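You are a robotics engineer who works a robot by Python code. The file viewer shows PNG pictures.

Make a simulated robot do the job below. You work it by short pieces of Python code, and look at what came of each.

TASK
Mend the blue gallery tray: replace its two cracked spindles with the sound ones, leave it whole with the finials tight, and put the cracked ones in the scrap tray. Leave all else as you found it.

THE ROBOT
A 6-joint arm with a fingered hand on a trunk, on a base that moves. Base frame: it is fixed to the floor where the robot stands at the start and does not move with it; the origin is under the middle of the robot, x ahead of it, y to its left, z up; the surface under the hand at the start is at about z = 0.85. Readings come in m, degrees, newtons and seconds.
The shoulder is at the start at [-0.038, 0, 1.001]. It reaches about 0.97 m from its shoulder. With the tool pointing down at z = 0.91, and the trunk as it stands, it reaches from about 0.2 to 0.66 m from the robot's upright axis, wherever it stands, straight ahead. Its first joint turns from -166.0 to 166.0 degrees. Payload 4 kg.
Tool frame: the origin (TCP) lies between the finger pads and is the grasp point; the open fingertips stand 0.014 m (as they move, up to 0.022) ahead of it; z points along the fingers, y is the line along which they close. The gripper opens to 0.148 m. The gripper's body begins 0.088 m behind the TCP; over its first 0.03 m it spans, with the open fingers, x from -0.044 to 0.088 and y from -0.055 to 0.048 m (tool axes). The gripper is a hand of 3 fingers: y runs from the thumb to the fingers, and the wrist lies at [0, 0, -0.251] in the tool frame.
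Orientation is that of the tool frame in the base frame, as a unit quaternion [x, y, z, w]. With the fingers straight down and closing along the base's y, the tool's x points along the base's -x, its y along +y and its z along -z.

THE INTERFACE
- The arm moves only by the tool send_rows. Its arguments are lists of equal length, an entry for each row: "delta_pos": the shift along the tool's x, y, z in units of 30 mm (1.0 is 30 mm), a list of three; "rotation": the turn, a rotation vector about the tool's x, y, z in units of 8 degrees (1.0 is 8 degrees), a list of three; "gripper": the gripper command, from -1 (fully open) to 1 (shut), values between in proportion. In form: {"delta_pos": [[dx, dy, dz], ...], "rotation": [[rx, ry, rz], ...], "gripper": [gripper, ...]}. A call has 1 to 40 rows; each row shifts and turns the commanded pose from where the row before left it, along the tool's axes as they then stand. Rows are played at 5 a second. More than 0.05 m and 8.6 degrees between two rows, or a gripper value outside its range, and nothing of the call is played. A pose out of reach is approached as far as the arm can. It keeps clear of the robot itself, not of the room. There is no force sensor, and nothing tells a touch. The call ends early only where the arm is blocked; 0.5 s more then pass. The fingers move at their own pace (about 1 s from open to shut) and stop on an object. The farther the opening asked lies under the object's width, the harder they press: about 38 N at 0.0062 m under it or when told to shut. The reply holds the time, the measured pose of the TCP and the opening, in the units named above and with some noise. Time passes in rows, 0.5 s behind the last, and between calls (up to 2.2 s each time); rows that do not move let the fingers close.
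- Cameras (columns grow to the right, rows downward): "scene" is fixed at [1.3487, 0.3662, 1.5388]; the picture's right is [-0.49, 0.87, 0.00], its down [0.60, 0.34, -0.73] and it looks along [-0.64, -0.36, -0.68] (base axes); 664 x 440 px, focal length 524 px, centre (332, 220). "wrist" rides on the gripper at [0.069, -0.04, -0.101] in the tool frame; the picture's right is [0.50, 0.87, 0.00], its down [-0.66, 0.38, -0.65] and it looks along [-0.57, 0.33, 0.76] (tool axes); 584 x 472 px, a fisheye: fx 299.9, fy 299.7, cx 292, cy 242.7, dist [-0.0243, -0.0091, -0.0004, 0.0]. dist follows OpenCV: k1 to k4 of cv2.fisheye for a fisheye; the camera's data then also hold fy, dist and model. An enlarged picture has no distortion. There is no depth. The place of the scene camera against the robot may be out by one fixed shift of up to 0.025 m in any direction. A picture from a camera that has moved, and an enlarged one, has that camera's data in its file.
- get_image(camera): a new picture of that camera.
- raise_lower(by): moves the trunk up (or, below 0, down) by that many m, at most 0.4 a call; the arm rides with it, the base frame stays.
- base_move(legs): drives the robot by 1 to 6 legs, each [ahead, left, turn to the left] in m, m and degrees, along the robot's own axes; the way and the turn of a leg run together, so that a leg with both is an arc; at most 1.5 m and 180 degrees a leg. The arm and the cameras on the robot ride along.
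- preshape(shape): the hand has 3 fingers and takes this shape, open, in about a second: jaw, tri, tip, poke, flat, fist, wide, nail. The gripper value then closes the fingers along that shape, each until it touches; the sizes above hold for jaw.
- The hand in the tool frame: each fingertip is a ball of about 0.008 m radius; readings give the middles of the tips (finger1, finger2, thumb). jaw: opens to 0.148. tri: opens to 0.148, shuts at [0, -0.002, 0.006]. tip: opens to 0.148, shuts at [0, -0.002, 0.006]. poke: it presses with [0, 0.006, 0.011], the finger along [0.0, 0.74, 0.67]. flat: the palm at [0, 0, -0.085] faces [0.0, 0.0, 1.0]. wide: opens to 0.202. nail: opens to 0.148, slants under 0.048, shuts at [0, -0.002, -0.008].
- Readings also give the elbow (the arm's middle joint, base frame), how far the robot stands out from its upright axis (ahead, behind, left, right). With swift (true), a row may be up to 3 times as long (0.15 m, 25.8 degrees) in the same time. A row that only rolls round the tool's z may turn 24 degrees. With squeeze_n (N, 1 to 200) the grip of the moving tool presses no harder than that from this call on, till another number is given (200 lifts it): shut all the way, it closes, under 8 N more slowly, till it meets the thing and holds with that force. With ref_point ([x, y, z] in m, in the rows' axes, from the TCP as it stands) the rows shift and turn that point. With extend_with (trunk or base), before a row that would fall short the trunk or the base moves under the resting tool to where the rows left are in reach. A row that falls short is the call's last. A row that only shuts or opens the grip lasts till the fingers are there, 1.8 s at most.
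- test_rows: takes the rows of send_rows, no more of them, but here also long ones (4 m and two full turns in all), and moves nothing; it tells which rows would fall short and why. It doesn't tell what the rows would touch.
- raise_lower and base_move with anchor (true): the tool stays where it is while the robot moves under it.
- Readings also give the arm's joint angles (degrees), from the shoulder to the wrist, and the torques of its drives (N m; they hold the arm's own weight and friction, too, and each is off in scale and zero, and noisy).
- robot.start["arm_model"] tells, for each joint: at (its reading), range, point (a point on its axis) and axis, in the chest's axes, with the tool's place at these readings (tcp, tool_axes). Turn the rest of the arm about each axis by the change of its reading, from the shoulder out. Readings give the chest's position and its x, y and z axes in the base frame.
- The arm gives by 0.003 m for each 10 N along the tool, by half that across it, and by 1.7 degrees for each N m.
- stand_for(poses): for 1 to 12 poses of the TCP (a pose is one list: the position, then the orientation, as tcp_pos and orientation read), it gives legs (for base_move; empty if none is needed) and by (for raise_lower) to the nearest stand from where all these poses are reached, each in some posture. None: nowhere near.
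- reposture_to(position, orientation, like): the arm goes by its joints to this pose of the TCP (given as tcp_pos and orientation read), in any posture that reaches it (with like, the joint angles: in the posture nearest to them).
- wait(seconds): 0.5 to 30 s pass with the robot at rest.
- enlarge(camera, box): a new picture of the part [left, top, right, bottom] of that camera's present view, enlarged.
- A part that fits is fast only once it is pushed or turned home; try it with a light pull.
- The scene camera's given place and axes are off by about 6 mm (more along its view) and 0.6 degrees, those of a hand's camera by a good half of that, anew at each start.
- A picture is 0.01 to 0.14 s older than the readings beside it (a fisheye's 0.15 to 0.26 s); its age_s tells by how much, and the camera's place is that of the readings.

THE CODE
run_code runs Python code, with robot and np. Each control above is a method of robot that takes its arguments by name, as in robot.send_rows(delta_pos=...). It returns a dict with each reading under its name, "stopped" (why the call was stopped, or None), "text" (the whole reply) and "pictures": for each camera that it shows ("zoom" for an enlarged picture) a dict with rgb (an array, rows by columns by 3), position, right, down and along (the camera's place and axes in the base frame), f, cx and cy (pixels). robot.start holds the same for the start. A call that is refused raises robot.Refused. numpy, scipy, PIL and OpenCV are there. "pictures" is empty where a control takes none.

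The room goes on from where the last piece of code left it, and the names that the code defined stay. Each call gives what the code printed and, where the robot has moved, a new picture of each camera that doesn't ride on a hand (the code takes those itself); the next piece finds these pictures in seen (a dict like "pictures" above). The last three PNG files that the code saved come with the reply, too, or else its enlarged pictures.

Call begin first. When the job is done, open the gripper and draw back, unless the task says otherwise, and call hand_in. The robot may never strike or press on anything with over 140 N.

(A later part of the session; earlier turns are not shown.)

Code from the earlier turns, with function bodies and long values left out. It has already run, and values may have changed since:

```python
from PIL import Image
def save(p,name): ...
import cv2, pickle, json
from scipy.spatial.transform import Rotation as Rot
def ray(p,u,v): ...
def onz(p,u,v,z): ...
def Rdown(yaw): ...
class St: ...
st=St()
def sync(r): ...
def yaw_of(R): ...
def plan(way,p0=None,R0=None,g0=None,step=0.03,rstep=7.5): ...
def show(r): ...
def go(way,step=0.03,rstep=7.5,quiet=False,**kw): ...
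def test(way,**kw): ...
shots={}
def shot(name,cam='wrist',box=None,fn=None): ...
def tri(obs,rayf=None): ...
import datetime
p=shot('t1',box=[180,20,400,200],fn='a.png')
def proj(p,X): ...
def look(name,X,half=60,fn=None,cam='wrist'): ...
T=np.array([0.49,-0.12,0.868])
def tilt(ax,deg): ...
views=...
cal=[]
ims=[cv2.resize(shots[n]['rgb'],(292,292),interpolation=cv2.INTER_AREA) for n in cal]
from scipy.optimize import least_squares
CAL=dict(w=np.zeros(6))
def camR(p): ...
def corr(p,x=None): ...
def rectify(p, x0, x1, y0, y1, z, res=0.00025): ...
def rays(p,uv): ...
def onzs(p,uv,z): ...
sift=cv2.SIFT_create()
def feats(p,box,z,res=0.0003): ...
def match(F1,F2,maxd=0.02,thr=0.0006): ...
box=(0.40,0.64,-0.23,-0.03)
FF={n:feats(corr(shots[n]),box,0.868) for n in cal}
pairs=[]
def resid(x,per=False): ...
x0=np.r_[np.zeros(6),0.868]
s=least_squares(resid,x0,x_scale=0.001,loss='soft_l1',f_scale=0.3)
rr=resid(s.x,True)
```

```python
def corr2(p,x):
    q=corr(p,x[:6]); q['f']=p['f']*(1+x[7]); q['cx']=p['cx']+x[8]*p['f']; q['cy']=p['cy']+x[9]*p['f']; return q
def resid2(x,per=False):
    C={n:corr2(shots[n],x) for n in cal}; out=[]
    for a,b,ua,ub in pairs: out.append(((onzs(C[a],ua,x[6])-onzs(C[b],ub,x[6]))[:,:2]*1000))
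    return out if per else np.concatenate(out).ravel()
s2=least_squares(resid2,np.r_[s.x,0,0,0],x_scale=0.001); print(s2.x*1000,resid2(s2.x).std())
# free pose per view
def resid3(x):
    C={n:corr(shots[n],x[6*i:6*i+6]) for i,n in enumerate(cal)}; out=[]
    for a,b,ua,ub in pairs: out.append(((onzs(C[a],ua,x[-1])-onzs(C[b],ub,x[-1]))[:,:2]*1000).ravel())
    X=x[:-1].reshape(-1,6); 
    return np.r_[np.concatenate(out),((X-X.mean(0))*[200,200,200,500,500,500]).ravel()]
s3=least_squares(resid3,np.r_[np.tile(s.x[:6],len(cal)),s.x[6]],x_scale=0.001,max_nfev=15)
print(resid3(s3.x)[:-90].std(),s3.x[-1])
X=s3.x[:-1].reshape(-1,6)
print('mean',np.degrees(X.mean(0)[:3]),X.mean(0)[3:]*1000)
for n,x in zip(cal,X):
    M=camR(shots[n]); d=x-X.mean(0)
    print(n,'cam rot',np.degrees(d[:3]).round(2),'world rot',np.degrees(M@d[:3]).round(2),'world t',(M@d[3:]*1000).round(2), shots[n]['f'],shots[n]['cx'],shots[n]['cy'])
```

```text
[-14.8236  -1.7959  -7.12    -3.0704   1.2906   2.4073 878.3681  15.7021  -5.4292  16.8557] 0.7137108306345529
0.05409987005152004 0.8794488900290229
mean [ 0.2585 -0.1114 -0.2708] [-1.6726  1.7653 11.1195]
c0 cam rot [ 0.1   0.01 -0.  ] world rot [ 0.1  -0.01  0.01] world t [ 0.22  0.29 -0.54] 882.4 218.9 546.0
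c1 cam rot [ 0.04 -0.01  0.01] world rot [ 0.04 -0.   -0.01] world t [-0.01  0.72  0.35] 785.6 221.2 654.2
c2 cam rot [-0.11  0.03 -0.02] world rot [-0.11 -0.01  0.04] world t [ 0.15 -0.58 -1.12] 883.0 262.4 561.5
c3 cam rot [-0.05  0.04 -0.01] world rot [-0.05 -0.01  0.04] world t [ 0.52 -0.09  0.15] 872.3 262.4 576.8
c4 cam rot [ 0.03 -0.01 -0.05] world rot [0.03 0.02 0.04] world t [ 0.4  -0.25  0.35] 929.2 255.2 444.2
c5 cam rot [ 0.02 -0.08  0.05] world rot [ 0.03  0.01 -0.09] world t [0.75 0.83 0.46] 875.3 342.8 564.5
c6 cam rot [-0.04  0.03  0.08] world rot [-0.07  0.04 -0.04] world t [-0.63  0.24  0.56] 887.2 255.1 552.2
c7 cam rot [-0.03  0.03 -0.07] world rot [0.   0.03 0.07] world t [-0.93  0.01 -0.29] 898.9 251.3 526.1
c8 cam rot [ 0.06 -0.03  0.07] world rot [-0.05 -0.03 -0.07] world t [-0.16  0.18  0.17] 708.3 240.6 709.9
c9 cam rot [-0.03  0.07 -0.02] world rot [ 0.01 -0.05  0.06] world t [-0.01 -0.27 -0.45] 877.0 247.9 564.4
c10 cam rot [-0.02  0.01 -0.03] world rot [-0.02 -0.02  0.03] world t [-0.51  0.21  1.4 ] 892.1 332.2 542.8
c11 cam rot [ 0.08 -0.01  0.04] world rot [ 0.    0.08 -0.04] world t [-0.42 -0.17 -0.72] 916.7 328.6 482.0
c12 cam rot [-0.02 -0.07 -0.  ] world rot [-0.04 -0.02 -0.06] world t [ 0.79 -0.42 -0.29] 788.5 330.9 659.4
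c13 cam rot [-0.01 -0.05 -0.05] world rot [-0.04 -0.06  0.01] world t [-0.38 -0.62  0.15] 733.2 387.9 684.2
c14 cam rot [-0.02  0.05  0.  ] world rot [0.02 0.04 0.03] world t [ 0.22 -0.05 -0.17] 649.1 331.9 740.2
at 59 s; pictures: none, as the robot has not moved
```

```python
CAL['w']=s.x[:6].copy()
def toolpose(p):
    return np.array(p['tcp']),Rot.from_quat(p['q'])
def mark(p,pts,im=None,col=(255,0,0),r=4):
    im=np.ascontiguousarray(p['rgb']).copy() if im is None else im
    for u,v in proj(p,np.array(pts)):
        if abs(u)<5000 and abs(v)<5000: cv2.drawMarker(im,(int(u),int(v)),col,cv2.MARKER_CROSS,2*r+1,1)
    return im
def circ(p,c,rad,im,col=(255,0,0),n=(0,0,1),N=48):
    n=np.array(n,float); n/=np.linalg.norm(n); a=np.cross(n,[1,0.3,0.1]); a/=np.linalg.norm(a); b=np.cross(n,a)
    t=np.linspace(0,2*np.pi,N); uv=proj(p,np.array(c)+rad*(np.outer(np.cos(t),a)+np.outer(np.sin(t),b)))-0.5
    cv2.polylines(im,[np.round(uv*16).astype(np.int32)],True,col,1,cv2.LINE_AA,4); return im
def grid(ims,nc,fn):
    ims=list(ims)
    while len(ims)%nc: ims.append(ims[0]*0)
    Image.fromarray(np.vstack([np.hstack(ims[i:i+nc]) for i in range(0,len(ims),nc)])).save(fn)
go([([0.45,0.12,1.08],Rdown(0),None)])
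out=[]
for g in (-1,0.6):
    go([(None,None,g)],quiet=True); st.last=robot.wait(seconds=1.5); print(st.last['fingertips'],st.last['opening'])
    tips=np.array(st.last['tcp_pos'])+Rot.from_quat(st.last['orientation']).apply(st.last['fingertips'])
    for k in range(3):
        p=look('x',tips[k],half=50); im=p['rgb'].copy()
        circ(p,tips[k],0.008,im,(255,0,0),n=tips[k]-p['position']); q=corr(p); circ(q,tips[k],0.008,im,(0,255,0),n=tips[k]-q['position'])
        out.append(cv2.resize(im,(400,400),interpolation=cv2.INTER_AREA))
grid(out,3,'a.png')
```

```text
t 61.2 tcp [0.4488, 0.1203, 1.0786] err mm [-1.2  0.3 -1.4] rot err [-0.11  0.23 -0.11] open 0.1478 J [-16.1, 7.5, 0.0, 80.1, -3.1, 81.7, -73.7] stopped None
[[0.0713, 0.0411, 0.0065], [-0.0708, 0.0415, 0.0057], [0.0004, -0.082, 0.0059]] 0.1478
[[0.0191, 0.0103, 0.0048], [-0.0195, 0.0107, 0.0068], [-0.0004, -0.0229, 0.0061]] 0.0308
at 67 s; pictures: scene, a.png
```

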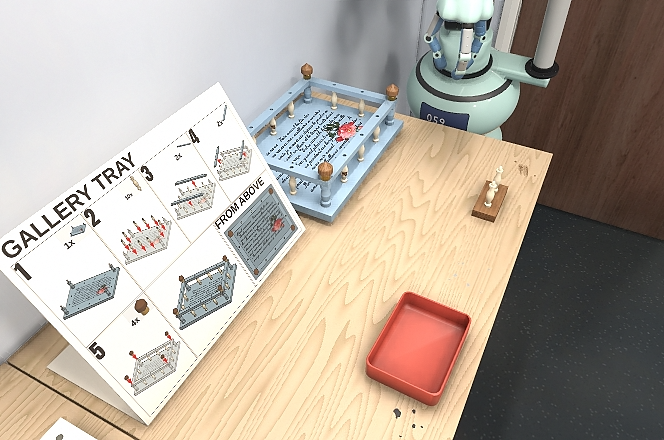

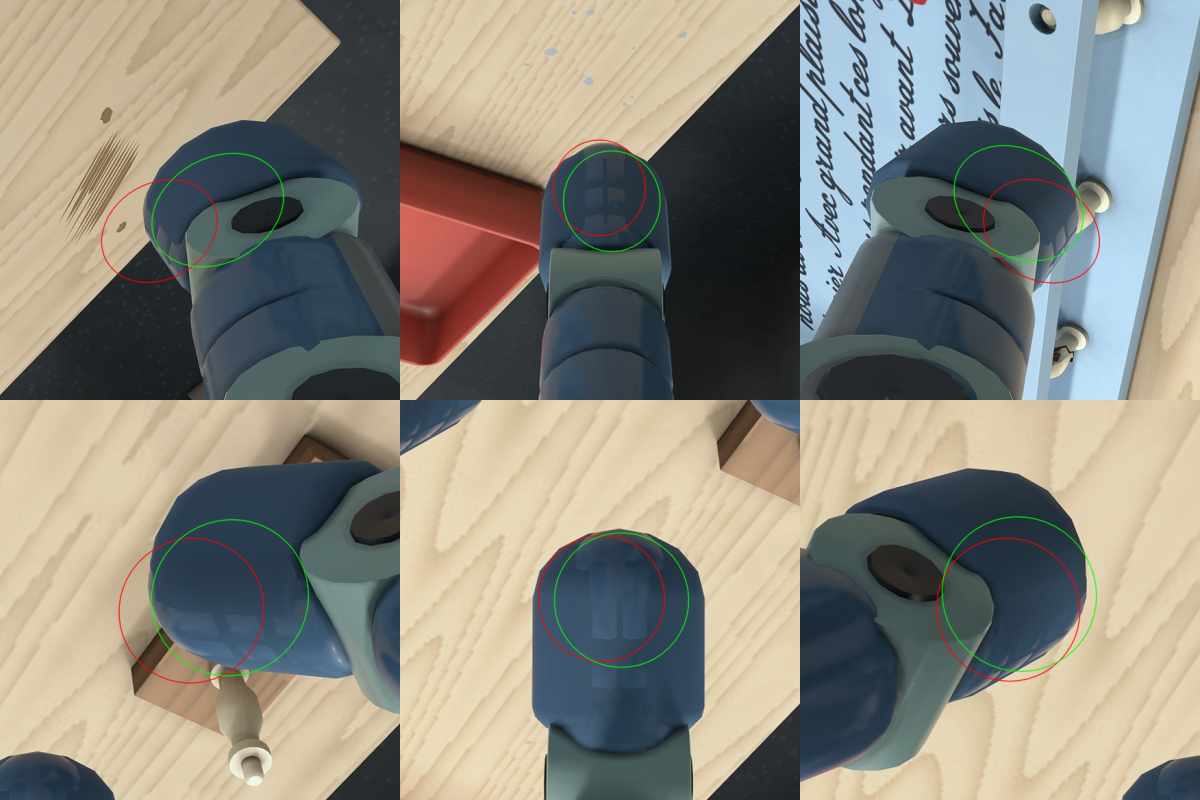

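```python
def cray(p,u,v): return ray(corr(p),u,v)
print('B',tri([('o1',332,93),('o2',307,66),('o3',264,76),('o4',354,142)],cray))
print('C',tri([('o1',144,17),('o2',150,168),('o3',276,241)],cray))
print('A',tri([('o1',221,282),('o2',407,266),('o3',523,105)],cray))
print('D',tri([('o2',285,310),('o3',481,238)],cray))
print('table corner',tri([('o2',121,108),('o3',225,228),('o4',467,200)],cray))
print('tray cornerB',tri([('o1',351,74),('o2',310,34),('o3',249,49),('o4',321,134)],cray))
print('card top',tri([('o2',333,402),('o3',572,289)],cray))
def look(name,X,half=60,fn=None,cam='wrist'):
    p=shot('_tmp',cam=cam); u,v=proj(corr(p) if cam=='wrist' else p,X)[0]; H,W=p['rgb'].shape[:2]
    hx,hy=(half,half) if cam=='wrist' else (half,half*440/664)
    u=min(max(u,hx),W-hx); v=min(max(v,hy),H-hy)
    return shot(name,cam=cam,box=[round(u-hx),round(v-hy),round(u+hx),round(v+hy)],fn=fn)
def settle(t=0.5):
    st.last=robot.wait(seconds=t); return st.last
go([([0.40,0.10,1.0],Rdown(-60),-1)],quiet=True)
go([([0.40,0.10,0.93],Rdown(-120),-1)]); settle()
look('m1',[0.40,-0.02,0.925],half=70,fn='a.png')
go([([0.40,0.10,1.02],Rdown(-120),-1),([0.40,-0.02,1.02],Rdown(-120),-1)]); settle()
look('m2',[0.41,-0.02,0.925],half=70,fn='b.png')
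go([([0.42,-0.02,1.02],Rdown(-210),-1)]); settle()
look('m3',[0.41,-0.02,0.925],half=70,fn='c.png')
```

```text
B (array([ 0.392 , -0.0211,  0.9577]), array([2.4989, 1.9155, 0.9076, 2.3355]))
C (array([ 0.3978, -0.2355,  0.9512]), array([3.2482, 2.8818, 0.4242]))
A (array([ 0.6959, -0.014 ,  0.9631]), array([1.2478, 3.0956, 3.5306]))
D (array([ 0.7257, -0.2417,  0.9364]), array([0.5239, 0.5239]))
table corner (array([ 0.3022, -0.2864,  0.8499]), array([7.1546, 5.0296, 2.6625]))
tray cornerB (array([0.367 , 0.0021, 0.8788]), array([2.3383, 1.6221, 0.5759, 2.965 ]))
card top (array([ 0.7966, -0.1922,  1.0997]), array([0.1067, 0.1067]))
t 71.2 tcp [0.4007, 0.1001, 0.9298] err mm [ 0.7  0.1 -0.2] rot err [-0.1  -0.06  0.  ] open 0.1476 J [-14.3, 5.8, 0.0, 108.4, -3.5, 54.8, 46.1] stopped None
t 73.5 tcp [0.3999, -0.0188, 1.0186] err mm [-0.1  1.2 -1.4] rot err [0.   0.   0.16] open 0.1476 J [3.0, -1.3, 0.0, 101.9, 0.8, 68.1, 26.6] stopped None
t 76.8 tcp [0.4209, -0.0197, 1.0188] err mm [ 0.9  0.3 -1.2] rot err [-0.03 -0.11  0.2 ] open 0.1476 J [2.9, 1.7, 0.0, 97.9, 0.8, 69.1, 116.8] stopped None
at 77 s; pictures: scene, a.png, b.png, c.png
```

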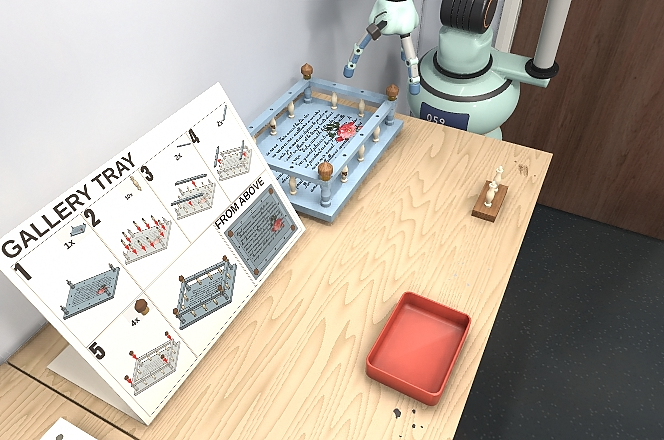

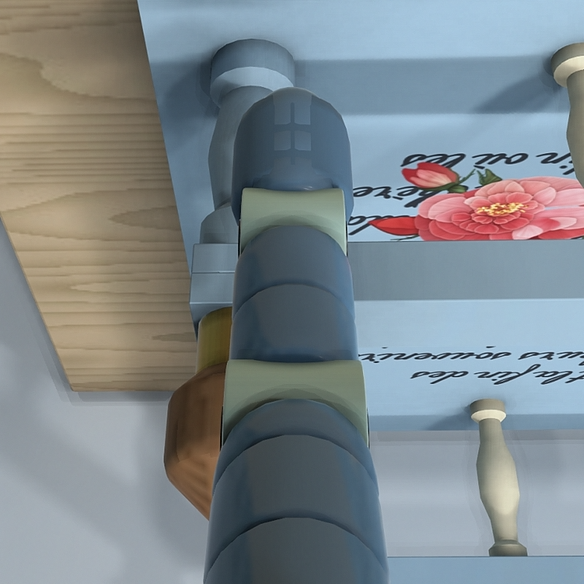

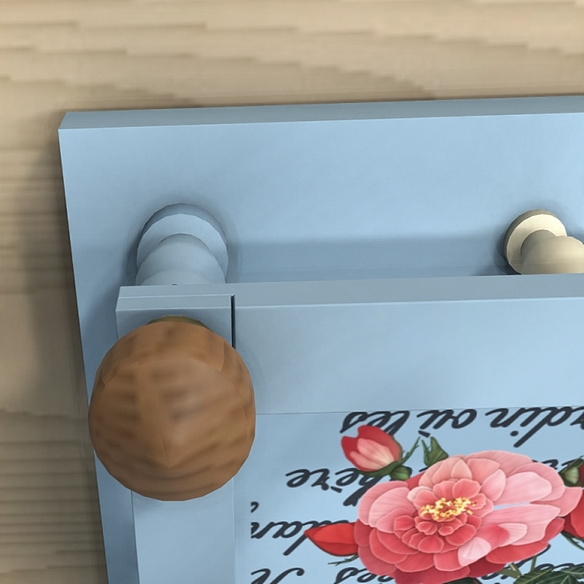

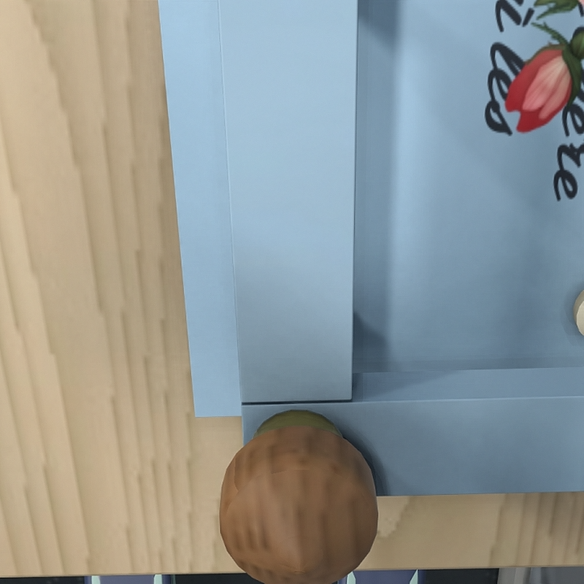

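```python
print('base corner top',tri([('m2',59,129),('m3',195,416)],cray))
print('gap outer top',tri([('m2',233,308),('m3',241,403)],cray))
print('rail corner top',tri([('m2',117,311),('m1',191,303)],cray))
print('rail corner bot',tri([('m2',121,286),('m1',191,243)],cray))
print('finial tip',tri([('m2',170,466),('m3',300,574)],cray))
def cz(n,u,v,z): return onz(corr(shots[n]),u,v,z)
zr=0.94
print(cz('m2',66,113,0.86),cz('m2',66,113,0.865))
for n,u,v in [('m3',241,403),('m3',352,402),('m3',220,0),('m3',357,0),('m3',583,396),('m3',583,492)]: print(cz(n,u,v,zr))
```

```text
base corner top (array([0.3652, 0.0027, 0.8776]), array([0.3215, 0.3215]))
gap outer top (array([ 0.4006, -0.011 ,  0.9382]), array([0.1818, 0.1818]))
rail corner top (array([ 0.381 , -0.0111,  0.9394]), array([0.0785, 0.0785]))
rail corner bot (array([ 0.3805, -0.011 ,  0.9277]), array([0.2956, 0.2956]))
finial tip (array([ 0.3905, -0.0211,  0.9755]), array([0.6066, 0.6066]))
[0.3649 0.0023 0.86  ] [0.3655 0.0033 0.865 ]
[ 0.4014 -0.0112  0.94  ]
[ 0.4018 -0.031   0.94  ]
[ 0.4637 -0.009   0.94  ]
[ 0.4639 -0.0283  0.94  ]
[ 0.4034 -0.0719  0.94  ]
[ 0.3836 -0.0758  0.94  ]
at 77 s; pictures: none, as the robot has not moved
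```

```python
go([([0.543,-0.02,1.02],Rdown(-177.7),0)]); settle()
p=shot('g1',fn='a.png')
q=look('g2',[0.543,-0.015,0.939],half=110)
Image.fromarray(rectify(corr(q),0.44,0.64,-0.09,0.05,0.939)).save('b.png')
q=look('g3',[0.67,-0.02,0.939],half=70,fn='c.png')
orig_scene=shot('orig_scene',cam='scene',box=[230,40,420,230])
```

```text
t 78.8 tcp [0.5427, -0.0196, 1.0182] err mm [-0.3  0.4 -1.8] rot err [ 0.12 -0.23  0.11] open 0.0753 J [2.2, 21.3, 0.0, 68.1, 0.5, 79.2, 85.3] stopped None
at 79 s; pictures: scene, a.png, b.png, c.png
```

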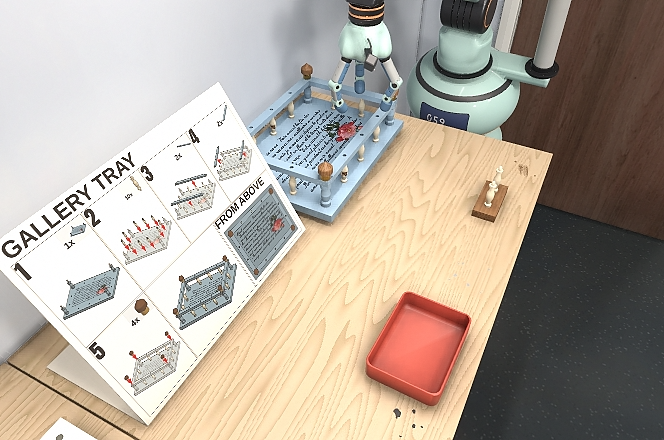

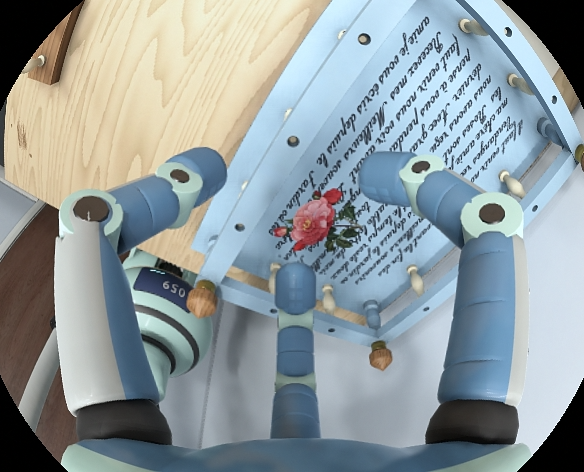

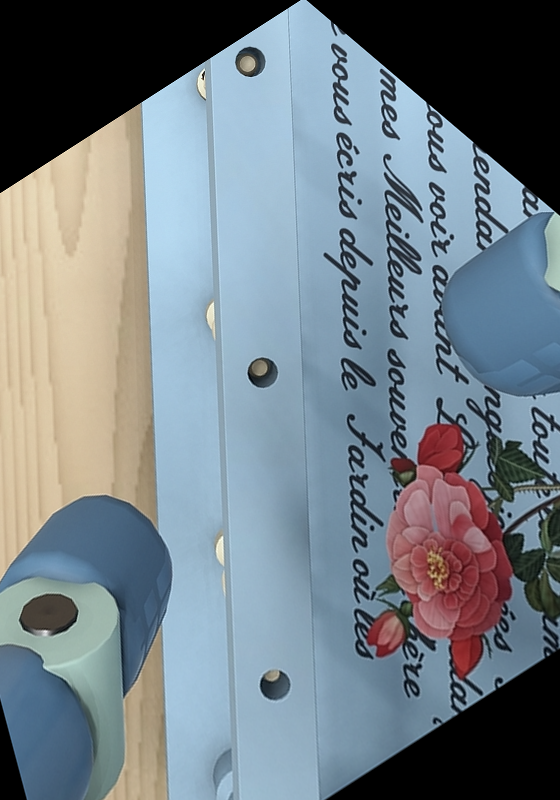

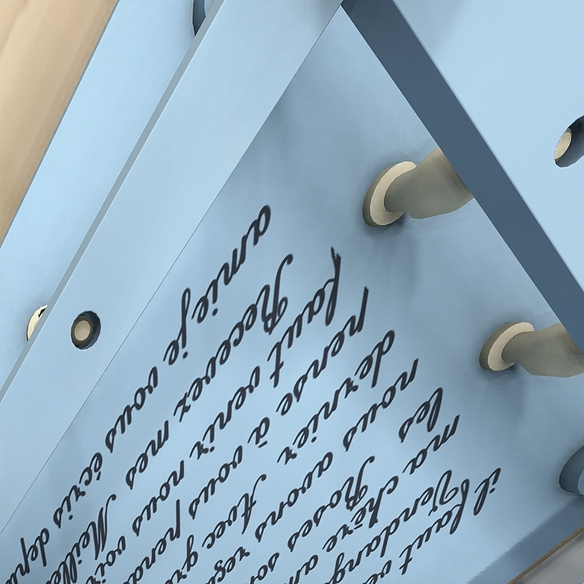

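```python
ORIG=dict(Lmid=np.array([0.5469,-0.0156]),yaw=2.3)
go([([0.547,-0.0216,0.97],None,None),([0.547,-0.0216,0.940],None,None,0.01)])
r=go([(None,None,1)],squeeze_n=20); r=settle(0.8); show(r); print(r['fingertips'],r['joint torques'])
p=shot('g4',fn='a.png')
p=shot('s',cam='scene',box=[290,90,420,200],fn='b.png')
```

```text
t 80.7 tcp [0.5456, -0.0228, 0.938] err mm [-1.4 -1.2 -2. ] rot err [ 0.12 -0.23  0.11] open 0.0745 J [2.4, 24.3, 0.0, 76.2, 0.6, 67.9, 85.1] stopped None
t 83.2 tcp [0.5474, -0.0222, 0.9395] err mm [ 0.4 -0.6 -0.5] rot err [ 0.01 -0.34 -0.01] open 0.0271 J [2.4, 24.3, 0.0, 76.2, 0.5, 67.9, 85.1] stopped None
t 84.0 tcp [0.5475, -0.0223, 0.9391] err mm [ 0.5 -0.7 -0.9] rot err [ 0.01 -0.34 -0.01] open 0.0233 J [2.4, 24.4, 0.0, 76.2, 0.5, 67.9, 85.1] stopped None
[[0.0046, 0.0092, 0.0057], [-0.0131, 0.0089, 0.0039], [0.0, -0.0228, 0.0049]] [-2.13, -19.9, -0.4, -6.47, 1.0, 0.24, -0.11]
at 84 s; pictures: scene, a.png, b.png
```

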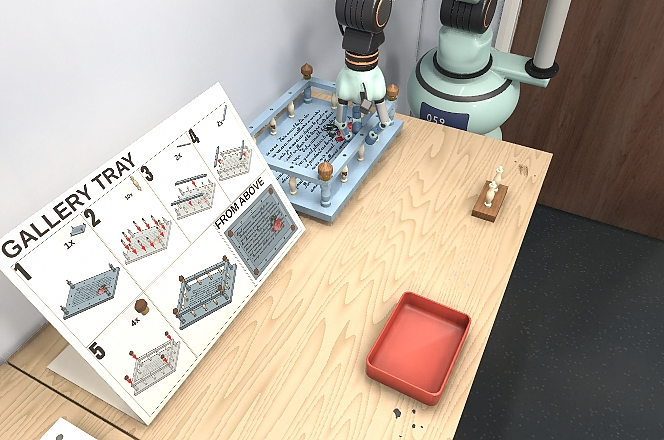

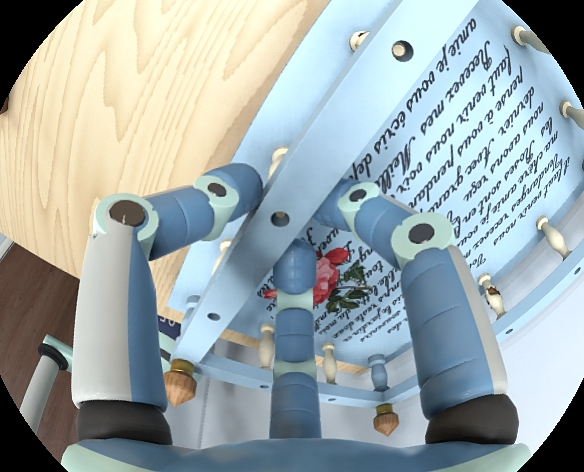

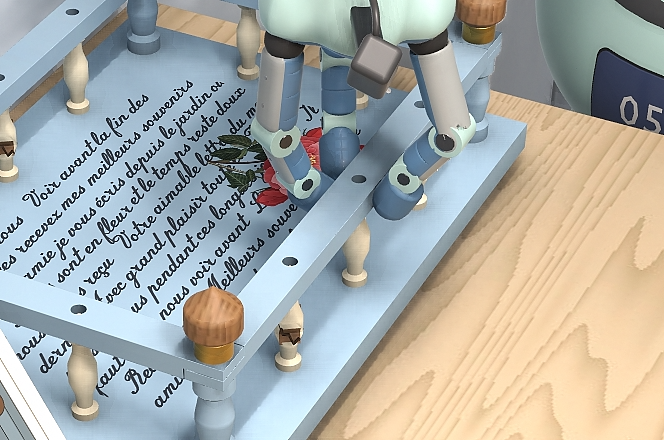

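```python
r=go([(st.p+[0,0.03,0],None,None,0.004)]); print(r['fingertips'],r['joint torques'])
p=shot('g5',fn='a.png')
```

```text
t 86.1 tcp [0.5484, 0.0073, 0.9384] err mm [ 1.4 -1.1 -1.6] rot err [ 0.   -0.23  0.22] open 0.0196 J [-0.8, 24.3, 0.0, 76.3, -0.2, 67.8, 88.3] stopped None
[[0.0001, 0.0063, 0.005], [-0.0089, 0.0057, 0.0035], [0.0004, -0.0196, 0.0058]] [-2.7, -20.83, -0.56, -6.86, 1.17, -0.01, -0.1]
at 86 s; pictures: scene, a.png
```

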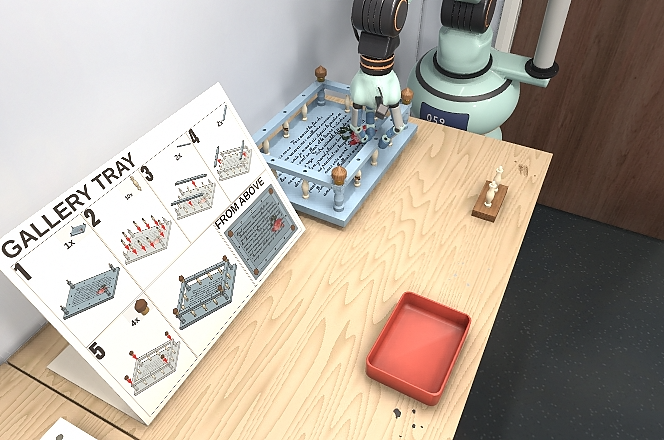

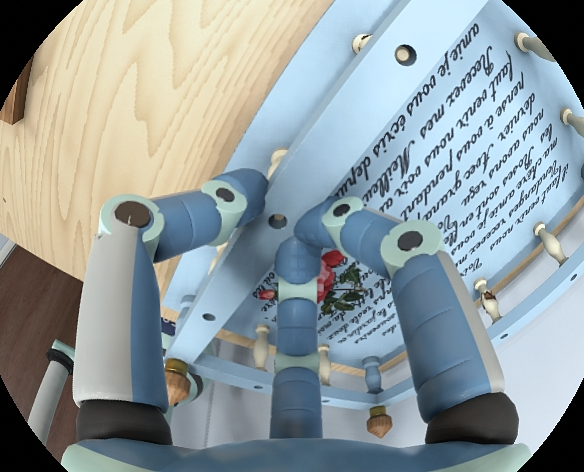

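```python
r=go([(st.p+[0,0.09,0],None,None,0.006)]); print(r['fingertips'],r['joint torques'])
p=shot('g5',fn='a.png')
r=go([(None,None,0)]); settle()
go([(st.p+[0,0,0.02],None,None,0.01),(st.p+[0,0,0.09],None,None)]); settle()
q=look('g2',[0.547,0.105,0.939],half=110)
Image.fromarray(rectify(corr(q),0.44,0.64,0.03,0.17,0.939)).save('b.png')
```

```text
t 89.6 tcp [0.5478, 0.0956, 0.9382] err mm [ 0.8 -2.8 -1.8] rot err [-0.11 -0.23  0.22] open 0.0196 J [-10.3, 25.8, 0.0, 74.0, -2.2, 68.9, 98.4] stopped None
[[-0.0004, 0.0057, 0.0034], [-0.0111, 0.0064, 0.0035], [-0.0009, -0.0202, 0.005]] [-3.36, -21.31, -0.45, -7.27, 1.18, -0.32, -0.05]
t 91.0 tcp [0.5473, 0.0984, 0.9398] err mm [ 0.3  0.  -0.2] rot err [ 0.12 -0.11 -0.01] open 0.0751 J [-10.4, 25.7, 0.0, 73.9, -2.1, 69.0, 98.6] stopped None
t 92.9 tcp [0.5475, 0.0978, 1.0288] err mm [ 0.5 -0.6 -1.2] rot err [ 0.23 -0.22 -0.01] open 0.0747 J [-10.7, 23.4, 0.0, 63.0, -2.1, 82.2, 98.4] stopped None
at 93 s; pictures: scene, a.png, b.png
```

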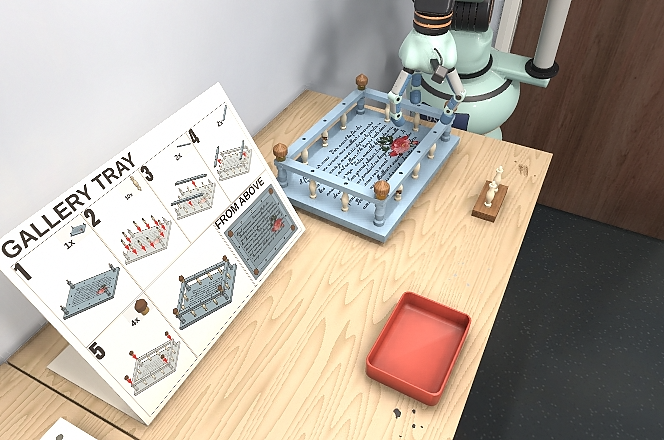

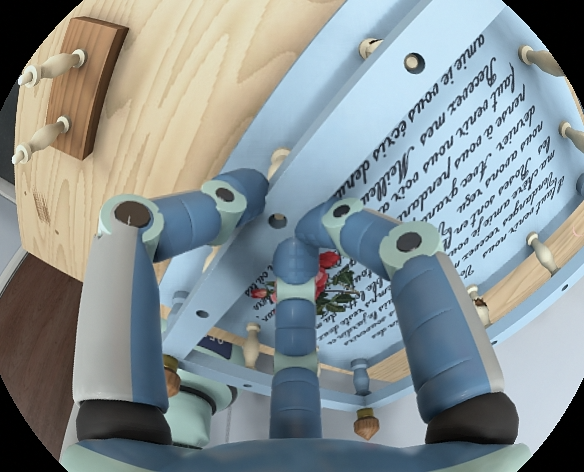

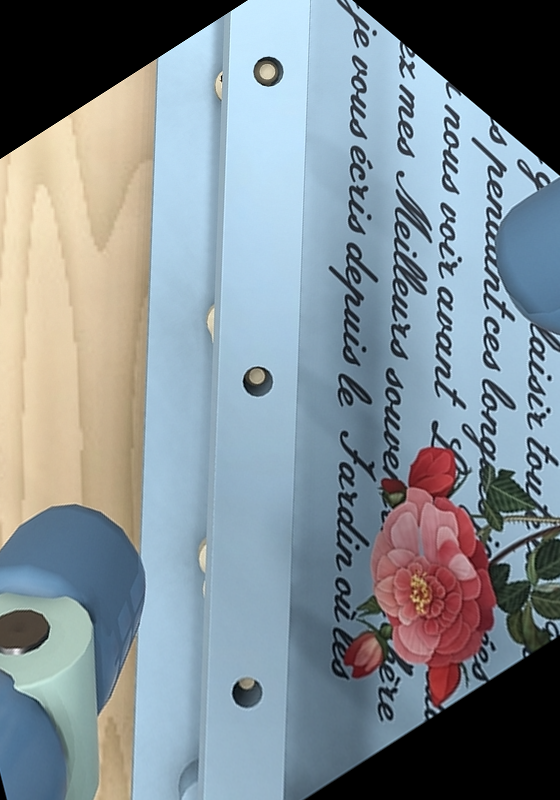

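```python
go([([0.392,0.003,1.02],Rdown(-91.9),0)]); settle()
q=look('g2',[0.386,0.003,0.939],half=120)
Image.fromarray(rectify(corr(q),0.28,0.44,-0.08,0.08,0.939)).save('b.png')
Image.fromarray(rectify(corr(shot('x',fn='a.png')),0.25,0.45,-0.2,0.2,0.86,0.0005)).save('c.png')
```

```text
t 96.2 tcp [0.3907, 0.004, 1.0206] err mm [-1.3  1.   0.6] rot err [ 0.16 -0.33  0.12] open 0.0747 J [-0.3, -2.8, 0.0, 103.6, 0.1, 67.7, 2.0] stopped None
at 97 s; pictures: scene, b.png, a.png, c.png
```

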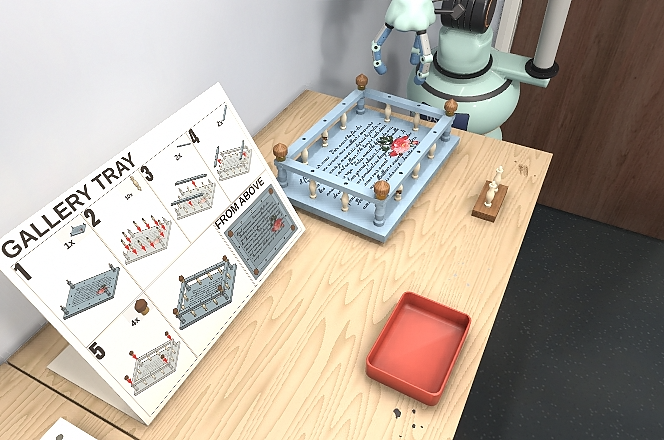

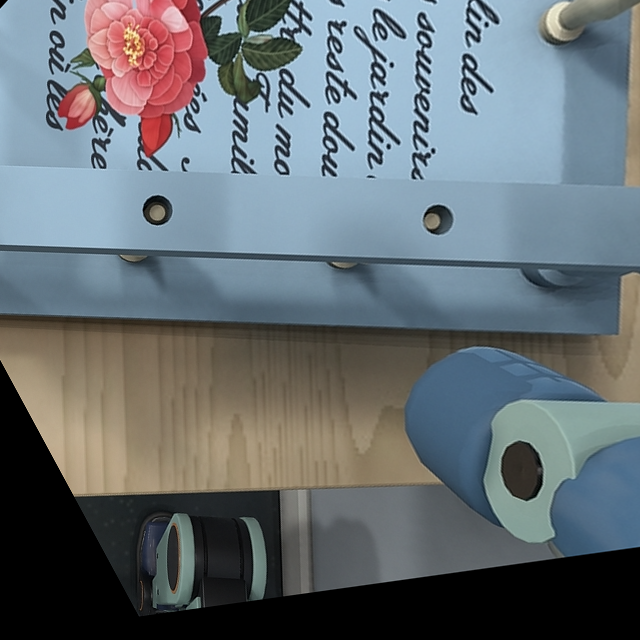

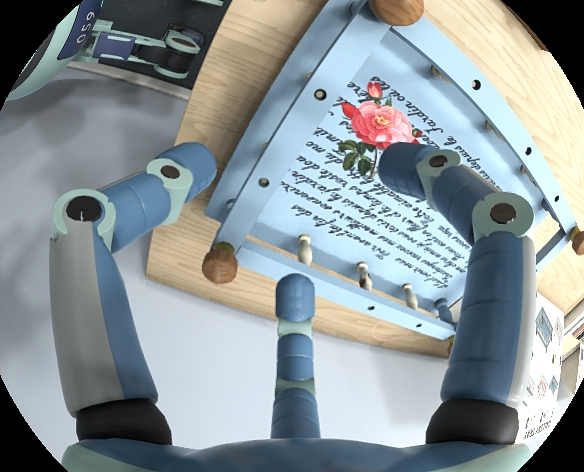

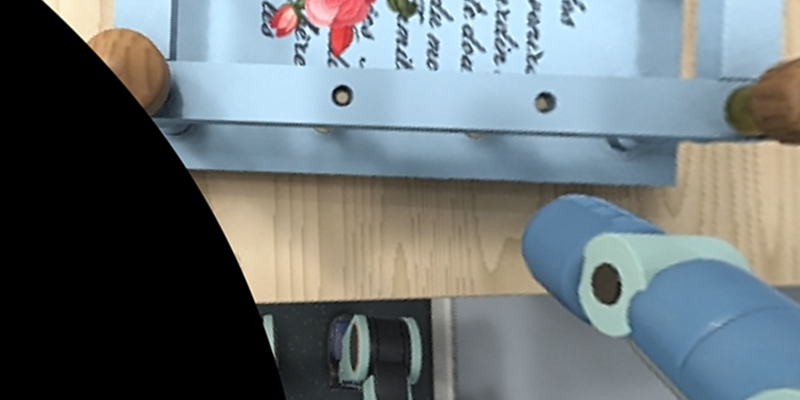

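```python
go([([0.3923,0.0056,0.97],None,None),([0.3923,0.0056,0.9405],None,None,0.008)])
for g in (0.4,0.5,0.56,0.62):
    r=go([(None,None,g)],squeeze_n=20,quiet=True); r=settle(1.0); print(g,r['opening'],r['fingertips'],r['joint torques'],r['tcp_pos'])
p=shot('g4',fn='a.png')
p=look('g4',st.p,half=80,fn='b.png')
```

```text
t 98.1 tcp [0.3921, 0.0049, 0.94] err mm [-0.2 -0.7 -0.5] rot err [ 0.16 -0.   -0.04] open 0.0747 J [-0.7, 2.1, 0.0, 111.3, 0.0, 55.3, 2.7] stopped None
0.4 0.0436 [[0.0258, 0.0151, 0.0059], [-0.0255, 0.0148, 0.0052], [0.0005, -0.0294, 0.0064]] [0.02, -12.83, -0.59, -6.1, 0.04, 0.01, -0.12] [0.3921, 0.0049, 0.9403]
0.5 0.0377 [[0.023, 0.0135, 0.0064], [-0.0241, 0.0131, 0.0061], [-0.0005, -0.0262, 0.0065]] [-0.26, -12.41, -0.47, -6.42, 0.08, -0.08, -0.15] [0.3921, 0.0049, 0.9403]
0.56 0.0315 [[0.0207, 0.0124, 0.0053], [-0.021, 0.012, 0.0061], [-0.0002, -0.024, 0.006]] [-0.06, -12.96, -0.47, -5.79, 0.1, -0.03, -0.19] [0.3921, 0.0049, 0.9403]
0.62 0.0277 [[0.0156, 0.0096, 0.005], [-0.0171, 0.0097, 0.0049], [0.0001, -0.0226, 0.0055]] [-0.72, -12.2, -0.76, -5.93, 0.14, -0.04, -0.13] [0.3921, 0.0048, 0.9405]
at 106 s; pictures: scene, a.png, b.png
```

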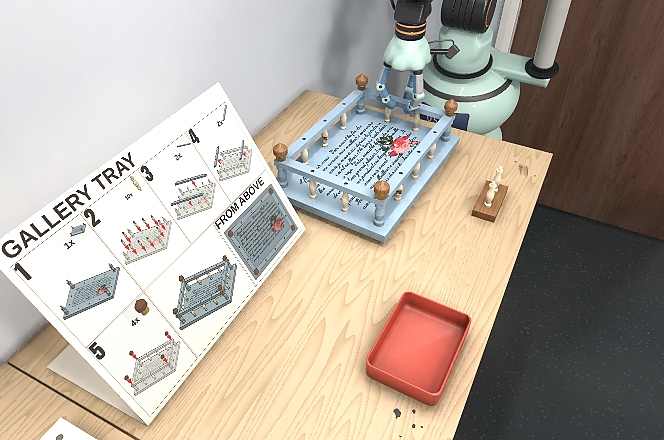

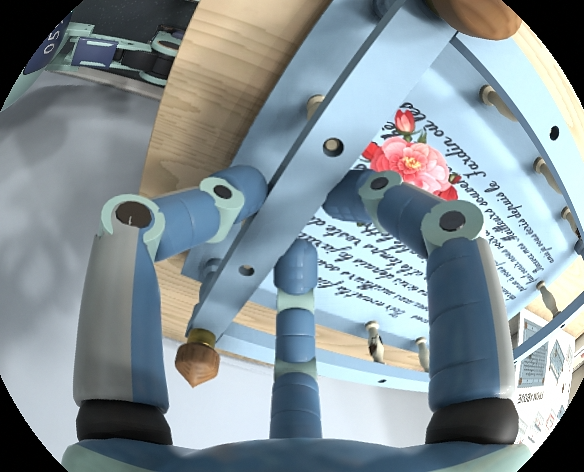

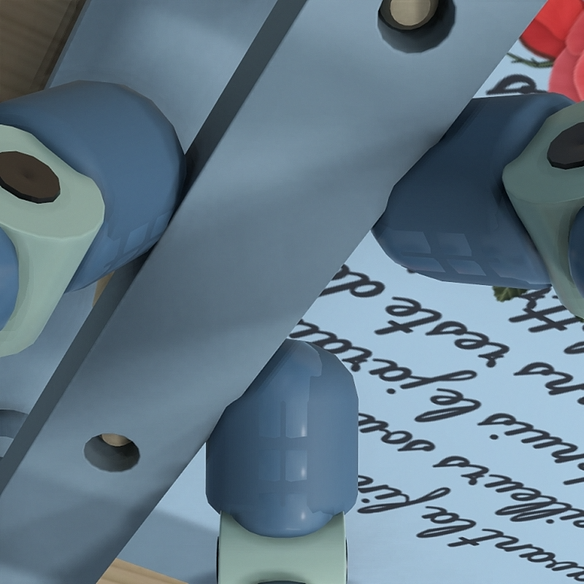

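```python
r=go([(st.p+[-0.045,0,0],None,None,0.004)]); print(r['opening'],r['fingertips'],r['joint torques'])
r=go([(None,None,0)]); settle()
go([(st.p+[0,0,0.02],None,None,0.01),(st.p+[0,0,0.08],None,None)]); settle()
q=look('g2',[0.341,0.003,0.939],half=120)
Image.fromarray(rectify(corr(q),0.28,0.44,-0.08,0.08,0.939)).save('b.png')
# look at the robot's legs and under the table's end
go([([0.28,0.05,1.05],Rdown(-150),-1),([0.24,0.05,1.05],Rdown(-210),-1)]); settle()
shot('x',fn='a.png')
go([([0.24,0.05,1.05],Rdown(-120),-1),([0.24,0.05,1.05],Rdown(-30),-1)]); settle()
shot('x2',fn='c.png')
```

```text
t 108.8 tcp [0.348, 0.0053, 0.9404] err mm [ 0.7 -0.3 -0.1] rot err [ 0.08 -0.24 -0.04] open 0.0291 J [-0.9, -4.0, 0.0, 119.5, -0.1, 53.0, 2.9] stopped None
0.0291 [[0.0198, 0.0109, 0.0054], [-0.019, 0.0113, 0.0063], [0.0001, -0.0226, 0.0055]] [-0.24, -10.9, -0.16, -4.4, 0.13, 1.05, -0.13]
t 110.0 tcp [0.347, 0.0056, 0.9393] err mm [-0.3  0.  -1.2] rot err [ 0.08 -0.08 -0.04] open 0.0751 J [-0.9, -4.0, 0.0, 119.6, -0.1, 53.1, 2.9] stopped None
t 111.7 tcp [0.3483, 0.0062, 1.0216] err mm [1.  0.6 1.1] rot err [ 0.08 -0.08 -0.04] open 0.0748 J [-0.9, -9.1, 0.0, 111.1, -0.1, 66.6, 2.9] stopped None
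t 115.8 tcp [0.2403, 0.0508, 1.0497] err mm [ 0.3  0.8 -0.3] rot err [-0.11  0.03 -0.02] open 0.1475 J [-13.2, -25.6, 0.0, 122.8, -2.7, 71.9, 133.9] stopped None
t 121.4 tcp [0.24, 0.051, 1.0494] err mm [ 0.   1.  -0.6] rot err [0.17 0.19 0.45] open 0.1475 J [-13.0, -25.7, 0.0, 122.9, -2.4, 71.8, -46.9] stopped None
at 122 s; pictures: scene, b.png, a.png, c.png
```

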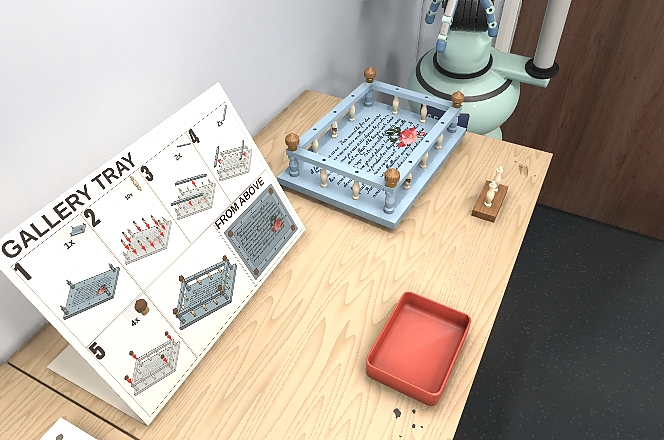

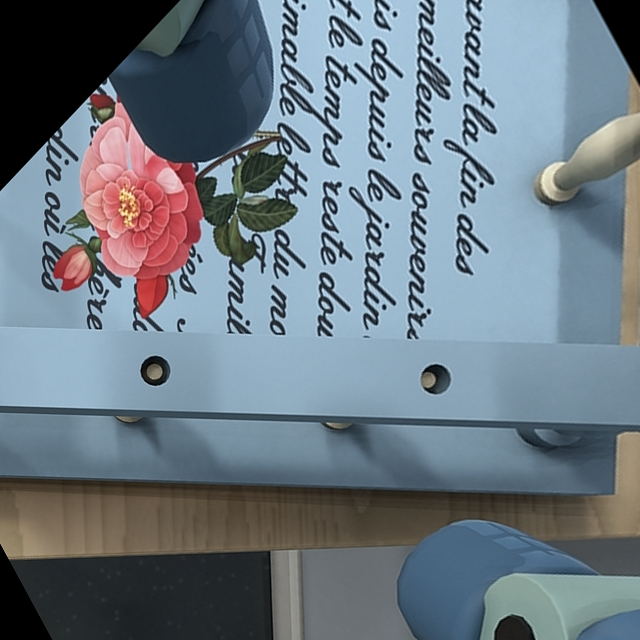

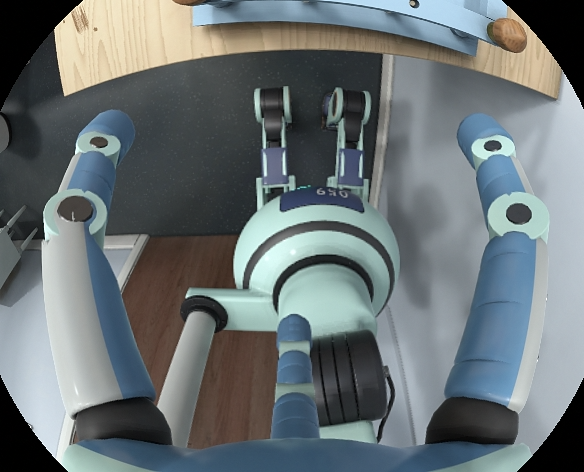

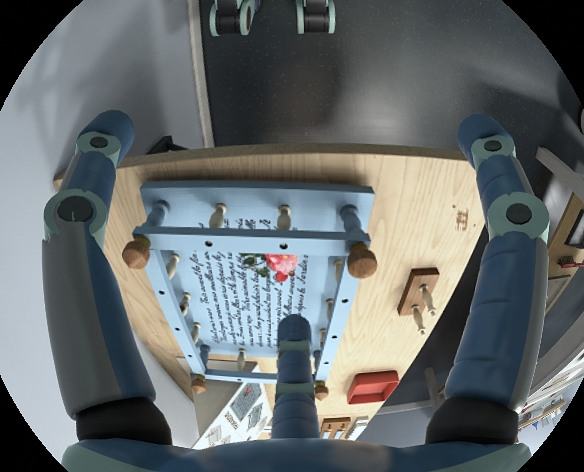

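```python
go([([0.33,0.05,1.08],Rdown(-30),-1)])
r=robot.base_move(legs=[[0.09,0.012,0]]); print(r['text']); sync(r)
r=settle(2.0); print(r['text'])
```

```text
t 123.1 tcp [0.3287, 0.0496, 1.0792] err mm [-1.3 -0.4 -0.8] rot err [0.17 0.19 0.2 ] open 0.1475 J [-9.5, -12.8, 0.0, 105.6, -1.7, 76.3, -50.4] stopped None
clock: 124.5
tcp_pos: [0.4202, 0.0634, 1.0776]
orientation: [0.257, 0.966, 0.001, -0.001]
opening: 0.1475
shape: jaw
fingertips: [[0.0709, 0.041, 0.0065], [-0.0714, 0.0407, 0.0061], [-0.0004, -0.0822, 0.0055]]
joint angles: [-9.6, -12.9, 0.0, 105.7, -1.7, 76.2, -50.4]
joint torques: [-0.16, -8.17, -0.48, -7.2, 0.06, 0.07, -0.16]
elbow: [0.079, 0.0047, 1.3748]
trunk travel left (down, up): [-0.15, 0.167]
robot x, y, heading: [0.0872, 0.0149, -0.1]
stands out: [0.421, 0.315, 0.359, 0.26]
chest position: [0.0223, 0.0123, 1.007]
chest axes: [[0.9805, -0.0001, -0.1965], [0.0001, 1.0, -0.0001], [0.1965, 0.0001, 0.9805]]
clock: 126.5
tcp_pos: [0.4202, 0.0633, 1.0778]
orientation: [0.257, 0.966, 0.001, -0.001]
opening: 0.1475
shape: jaw
fingertips: [[0.0709, 0.041, 0.0065], [-0.0714, 0.0407, 0.0061], [-0.0004, -0.0822, 0.0055]]
joint angles: [-9.6, -12.9, 0.0, 105.7, -1.7, 76.2, -50.4]
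joint torques: [-0.05, -8.44, -0.59, -7.15, 0.05, -0.02, -0.09]
elbow: [0.079, 0.0047, 1.3748]
trunk travel left (down, up): [-0.15, 0.167]
robot x, y, heading: [0.0877, 0.015, -0.1]
stands out: [0.421, 0.316, 0.358, 0.26]
chest position: [0.0223, 0.0122, 1.0069]
chest axes: [[0.9806, 0.0, -0.196], [0.0, 1.0, 0.0], [0.196, 0.0, 0.9806]]
at 126 s; pictures: scene
```

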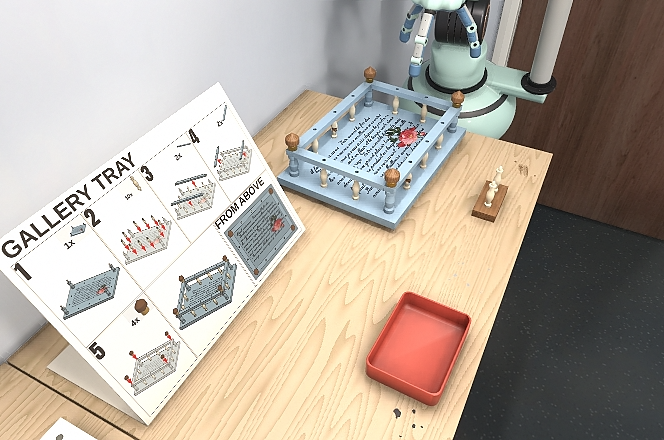

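```python
sync(st.last); st.R=Rdown(-30)
Tc=np.array([0.503,0.001,0.878]); tyaw=-1.7
def TW(x,y,z=0.0):
    return Tc+Rot.from_euler('z',tyaw,degrees=True).apply([x,y,z])
sv=[]
views=[((-0.10,0.05),-30),((0.0,0.06),-30),((0.11,0.05),-30),((0.11,-0.05),10),((0.0,-0.06),50),((-0.10,-0.05),10),((-0.10,-0.05),-75),((0.0,-0.04),-120),((0.11,-0.04),-150),((0.12,0.05),-210),((0.0,0.06),-240),((-0.08,0.05),-210)]
for i,((x,y),yw) in enumerate(views):
    pp=TW(x,y); pp[2]=1.07
    go([(pp,Rdown(yw),-1)],quiet=True); settle(0.6); show(st.last)
    shot(f'v{i}',box=[142,10,442,310]); sv.append(f'v{i}')
grid([cv2.resize(shots[n]['rgb'],(292,292),interpolation=cv2.INTER_AREA) for n in sv],4,'a.png')
```

```text
t 127.7 tcp [0.4032, 0.0526, 1.0718] err mm [-1.3 -1.3  1.8] rot err [0.14 0.08 0.2 ] open 0.1475 J [-8.2, -15.3, 0.0, 109.4, -1.5, 74.8, -51.7] stopped None
t 129.6 tcp [0.5043, 0.0606, 1.0714] err mm [-0.5 -0.4  1.4] rot err [0.14 0.08 0.2 ] open 0.1475 J [-7.2, -0.3, 0.0, 91.8, -1.2, 77.3, -52.9] stopped None
t 131.5 tcp [0.6141, 0.049, 1.0702] err mm [-0.3  1.3  0.2] rot err [0.14 0.08 0.2 ] open 0.1475 J [-4.1, 17.8, 0.0, 65.2, -0.6, 85.8, -56.2] stopped None
t 133.6 tcp [0.6115, -0.0526, 1.0706] err mm [ 0.  -0.4  0.6] rot err [0.33 0.14 0.33] open 0.1475 J [7.8, 18.1, 0.0, 64.9, 1.9, 86.0, -108.1] stopped None
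t 135.9 tcp [0.5013, -0.0594, 1.071] err mm [ 0.1 -0.4  1. ] rot err [0.36 0.04 0.05] open 0.1475 J [10.9, 0.0, 0.0, 91.7, 2.5, 77.2, -151.3] stopped None
t 138.1 tcp [0.4014, -0.0466, 1.0705] err mm [-0.2 -0.6  0.5] rot err [0.22 0.13 0.1 ] open 0.1475 J [11.9, -15.3, 0.0, 109.7, 2.5, 74.6, -112.4] stopped None
t 141.4 tcp [0.4012, -0.0463, 1.071] err mm [-0.4 -0.3  1. ] rot err [0.32 0.04 0.37] open 0.1475 J [12.1, -15.3, 0.0, 109.6, 2.8, 74.7, -28.0] stopped None
t 143.6 tcp [0.5006, -0.0388, 1.0716] err mm [-1.2  0.2  1.6] rot err [0.26 0.02 0.16] open 0.1475 J [7.9, -0.6, 0.0, 92.2, 1.9, 77.1, 21.7] stopped None
t 145.4 tcp [0.6113, -0.0425, 1.0707] err mm [-0.5 -0.3  0.7] rot err [0.55 0.15 0.13] open 0.1475 J [6.6, 17.6, 0.0, 65.6, 1.7, 85.7, 53.2] stopped None
t 148.1 tcp [0.6244, 0.0489, 1.0707] err mm [-0.   1.5  0.7] rot err [0.14 0.08 0.34] open 0.1475 J [-4.1, 20.0, 0.0, 61.7, -0.7, 87.2, 123.8] stopped None
t 150.2 tcp [0.5031, 0.0609, 1.0699] err mm [-1.7 -0.1 -0.1] rot err [0.06 0.1  0.41] open 0.1475 J [-7.3, -0.4, 0.0, 92.1, -1.4, 77.1, 157.1] stopped None
t 152.1 tcp [0.4232, 0.0521, 1.0717] err mm [-1.3 -1.3  1.7] rot err [0.23 0.41 0.09] open 0.1475 J [-7.5, -12.3, 0.0, 106.2, -1.3, 75.2, 127.5] stopped None
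at 152 s; pictures: scene, a.png
```

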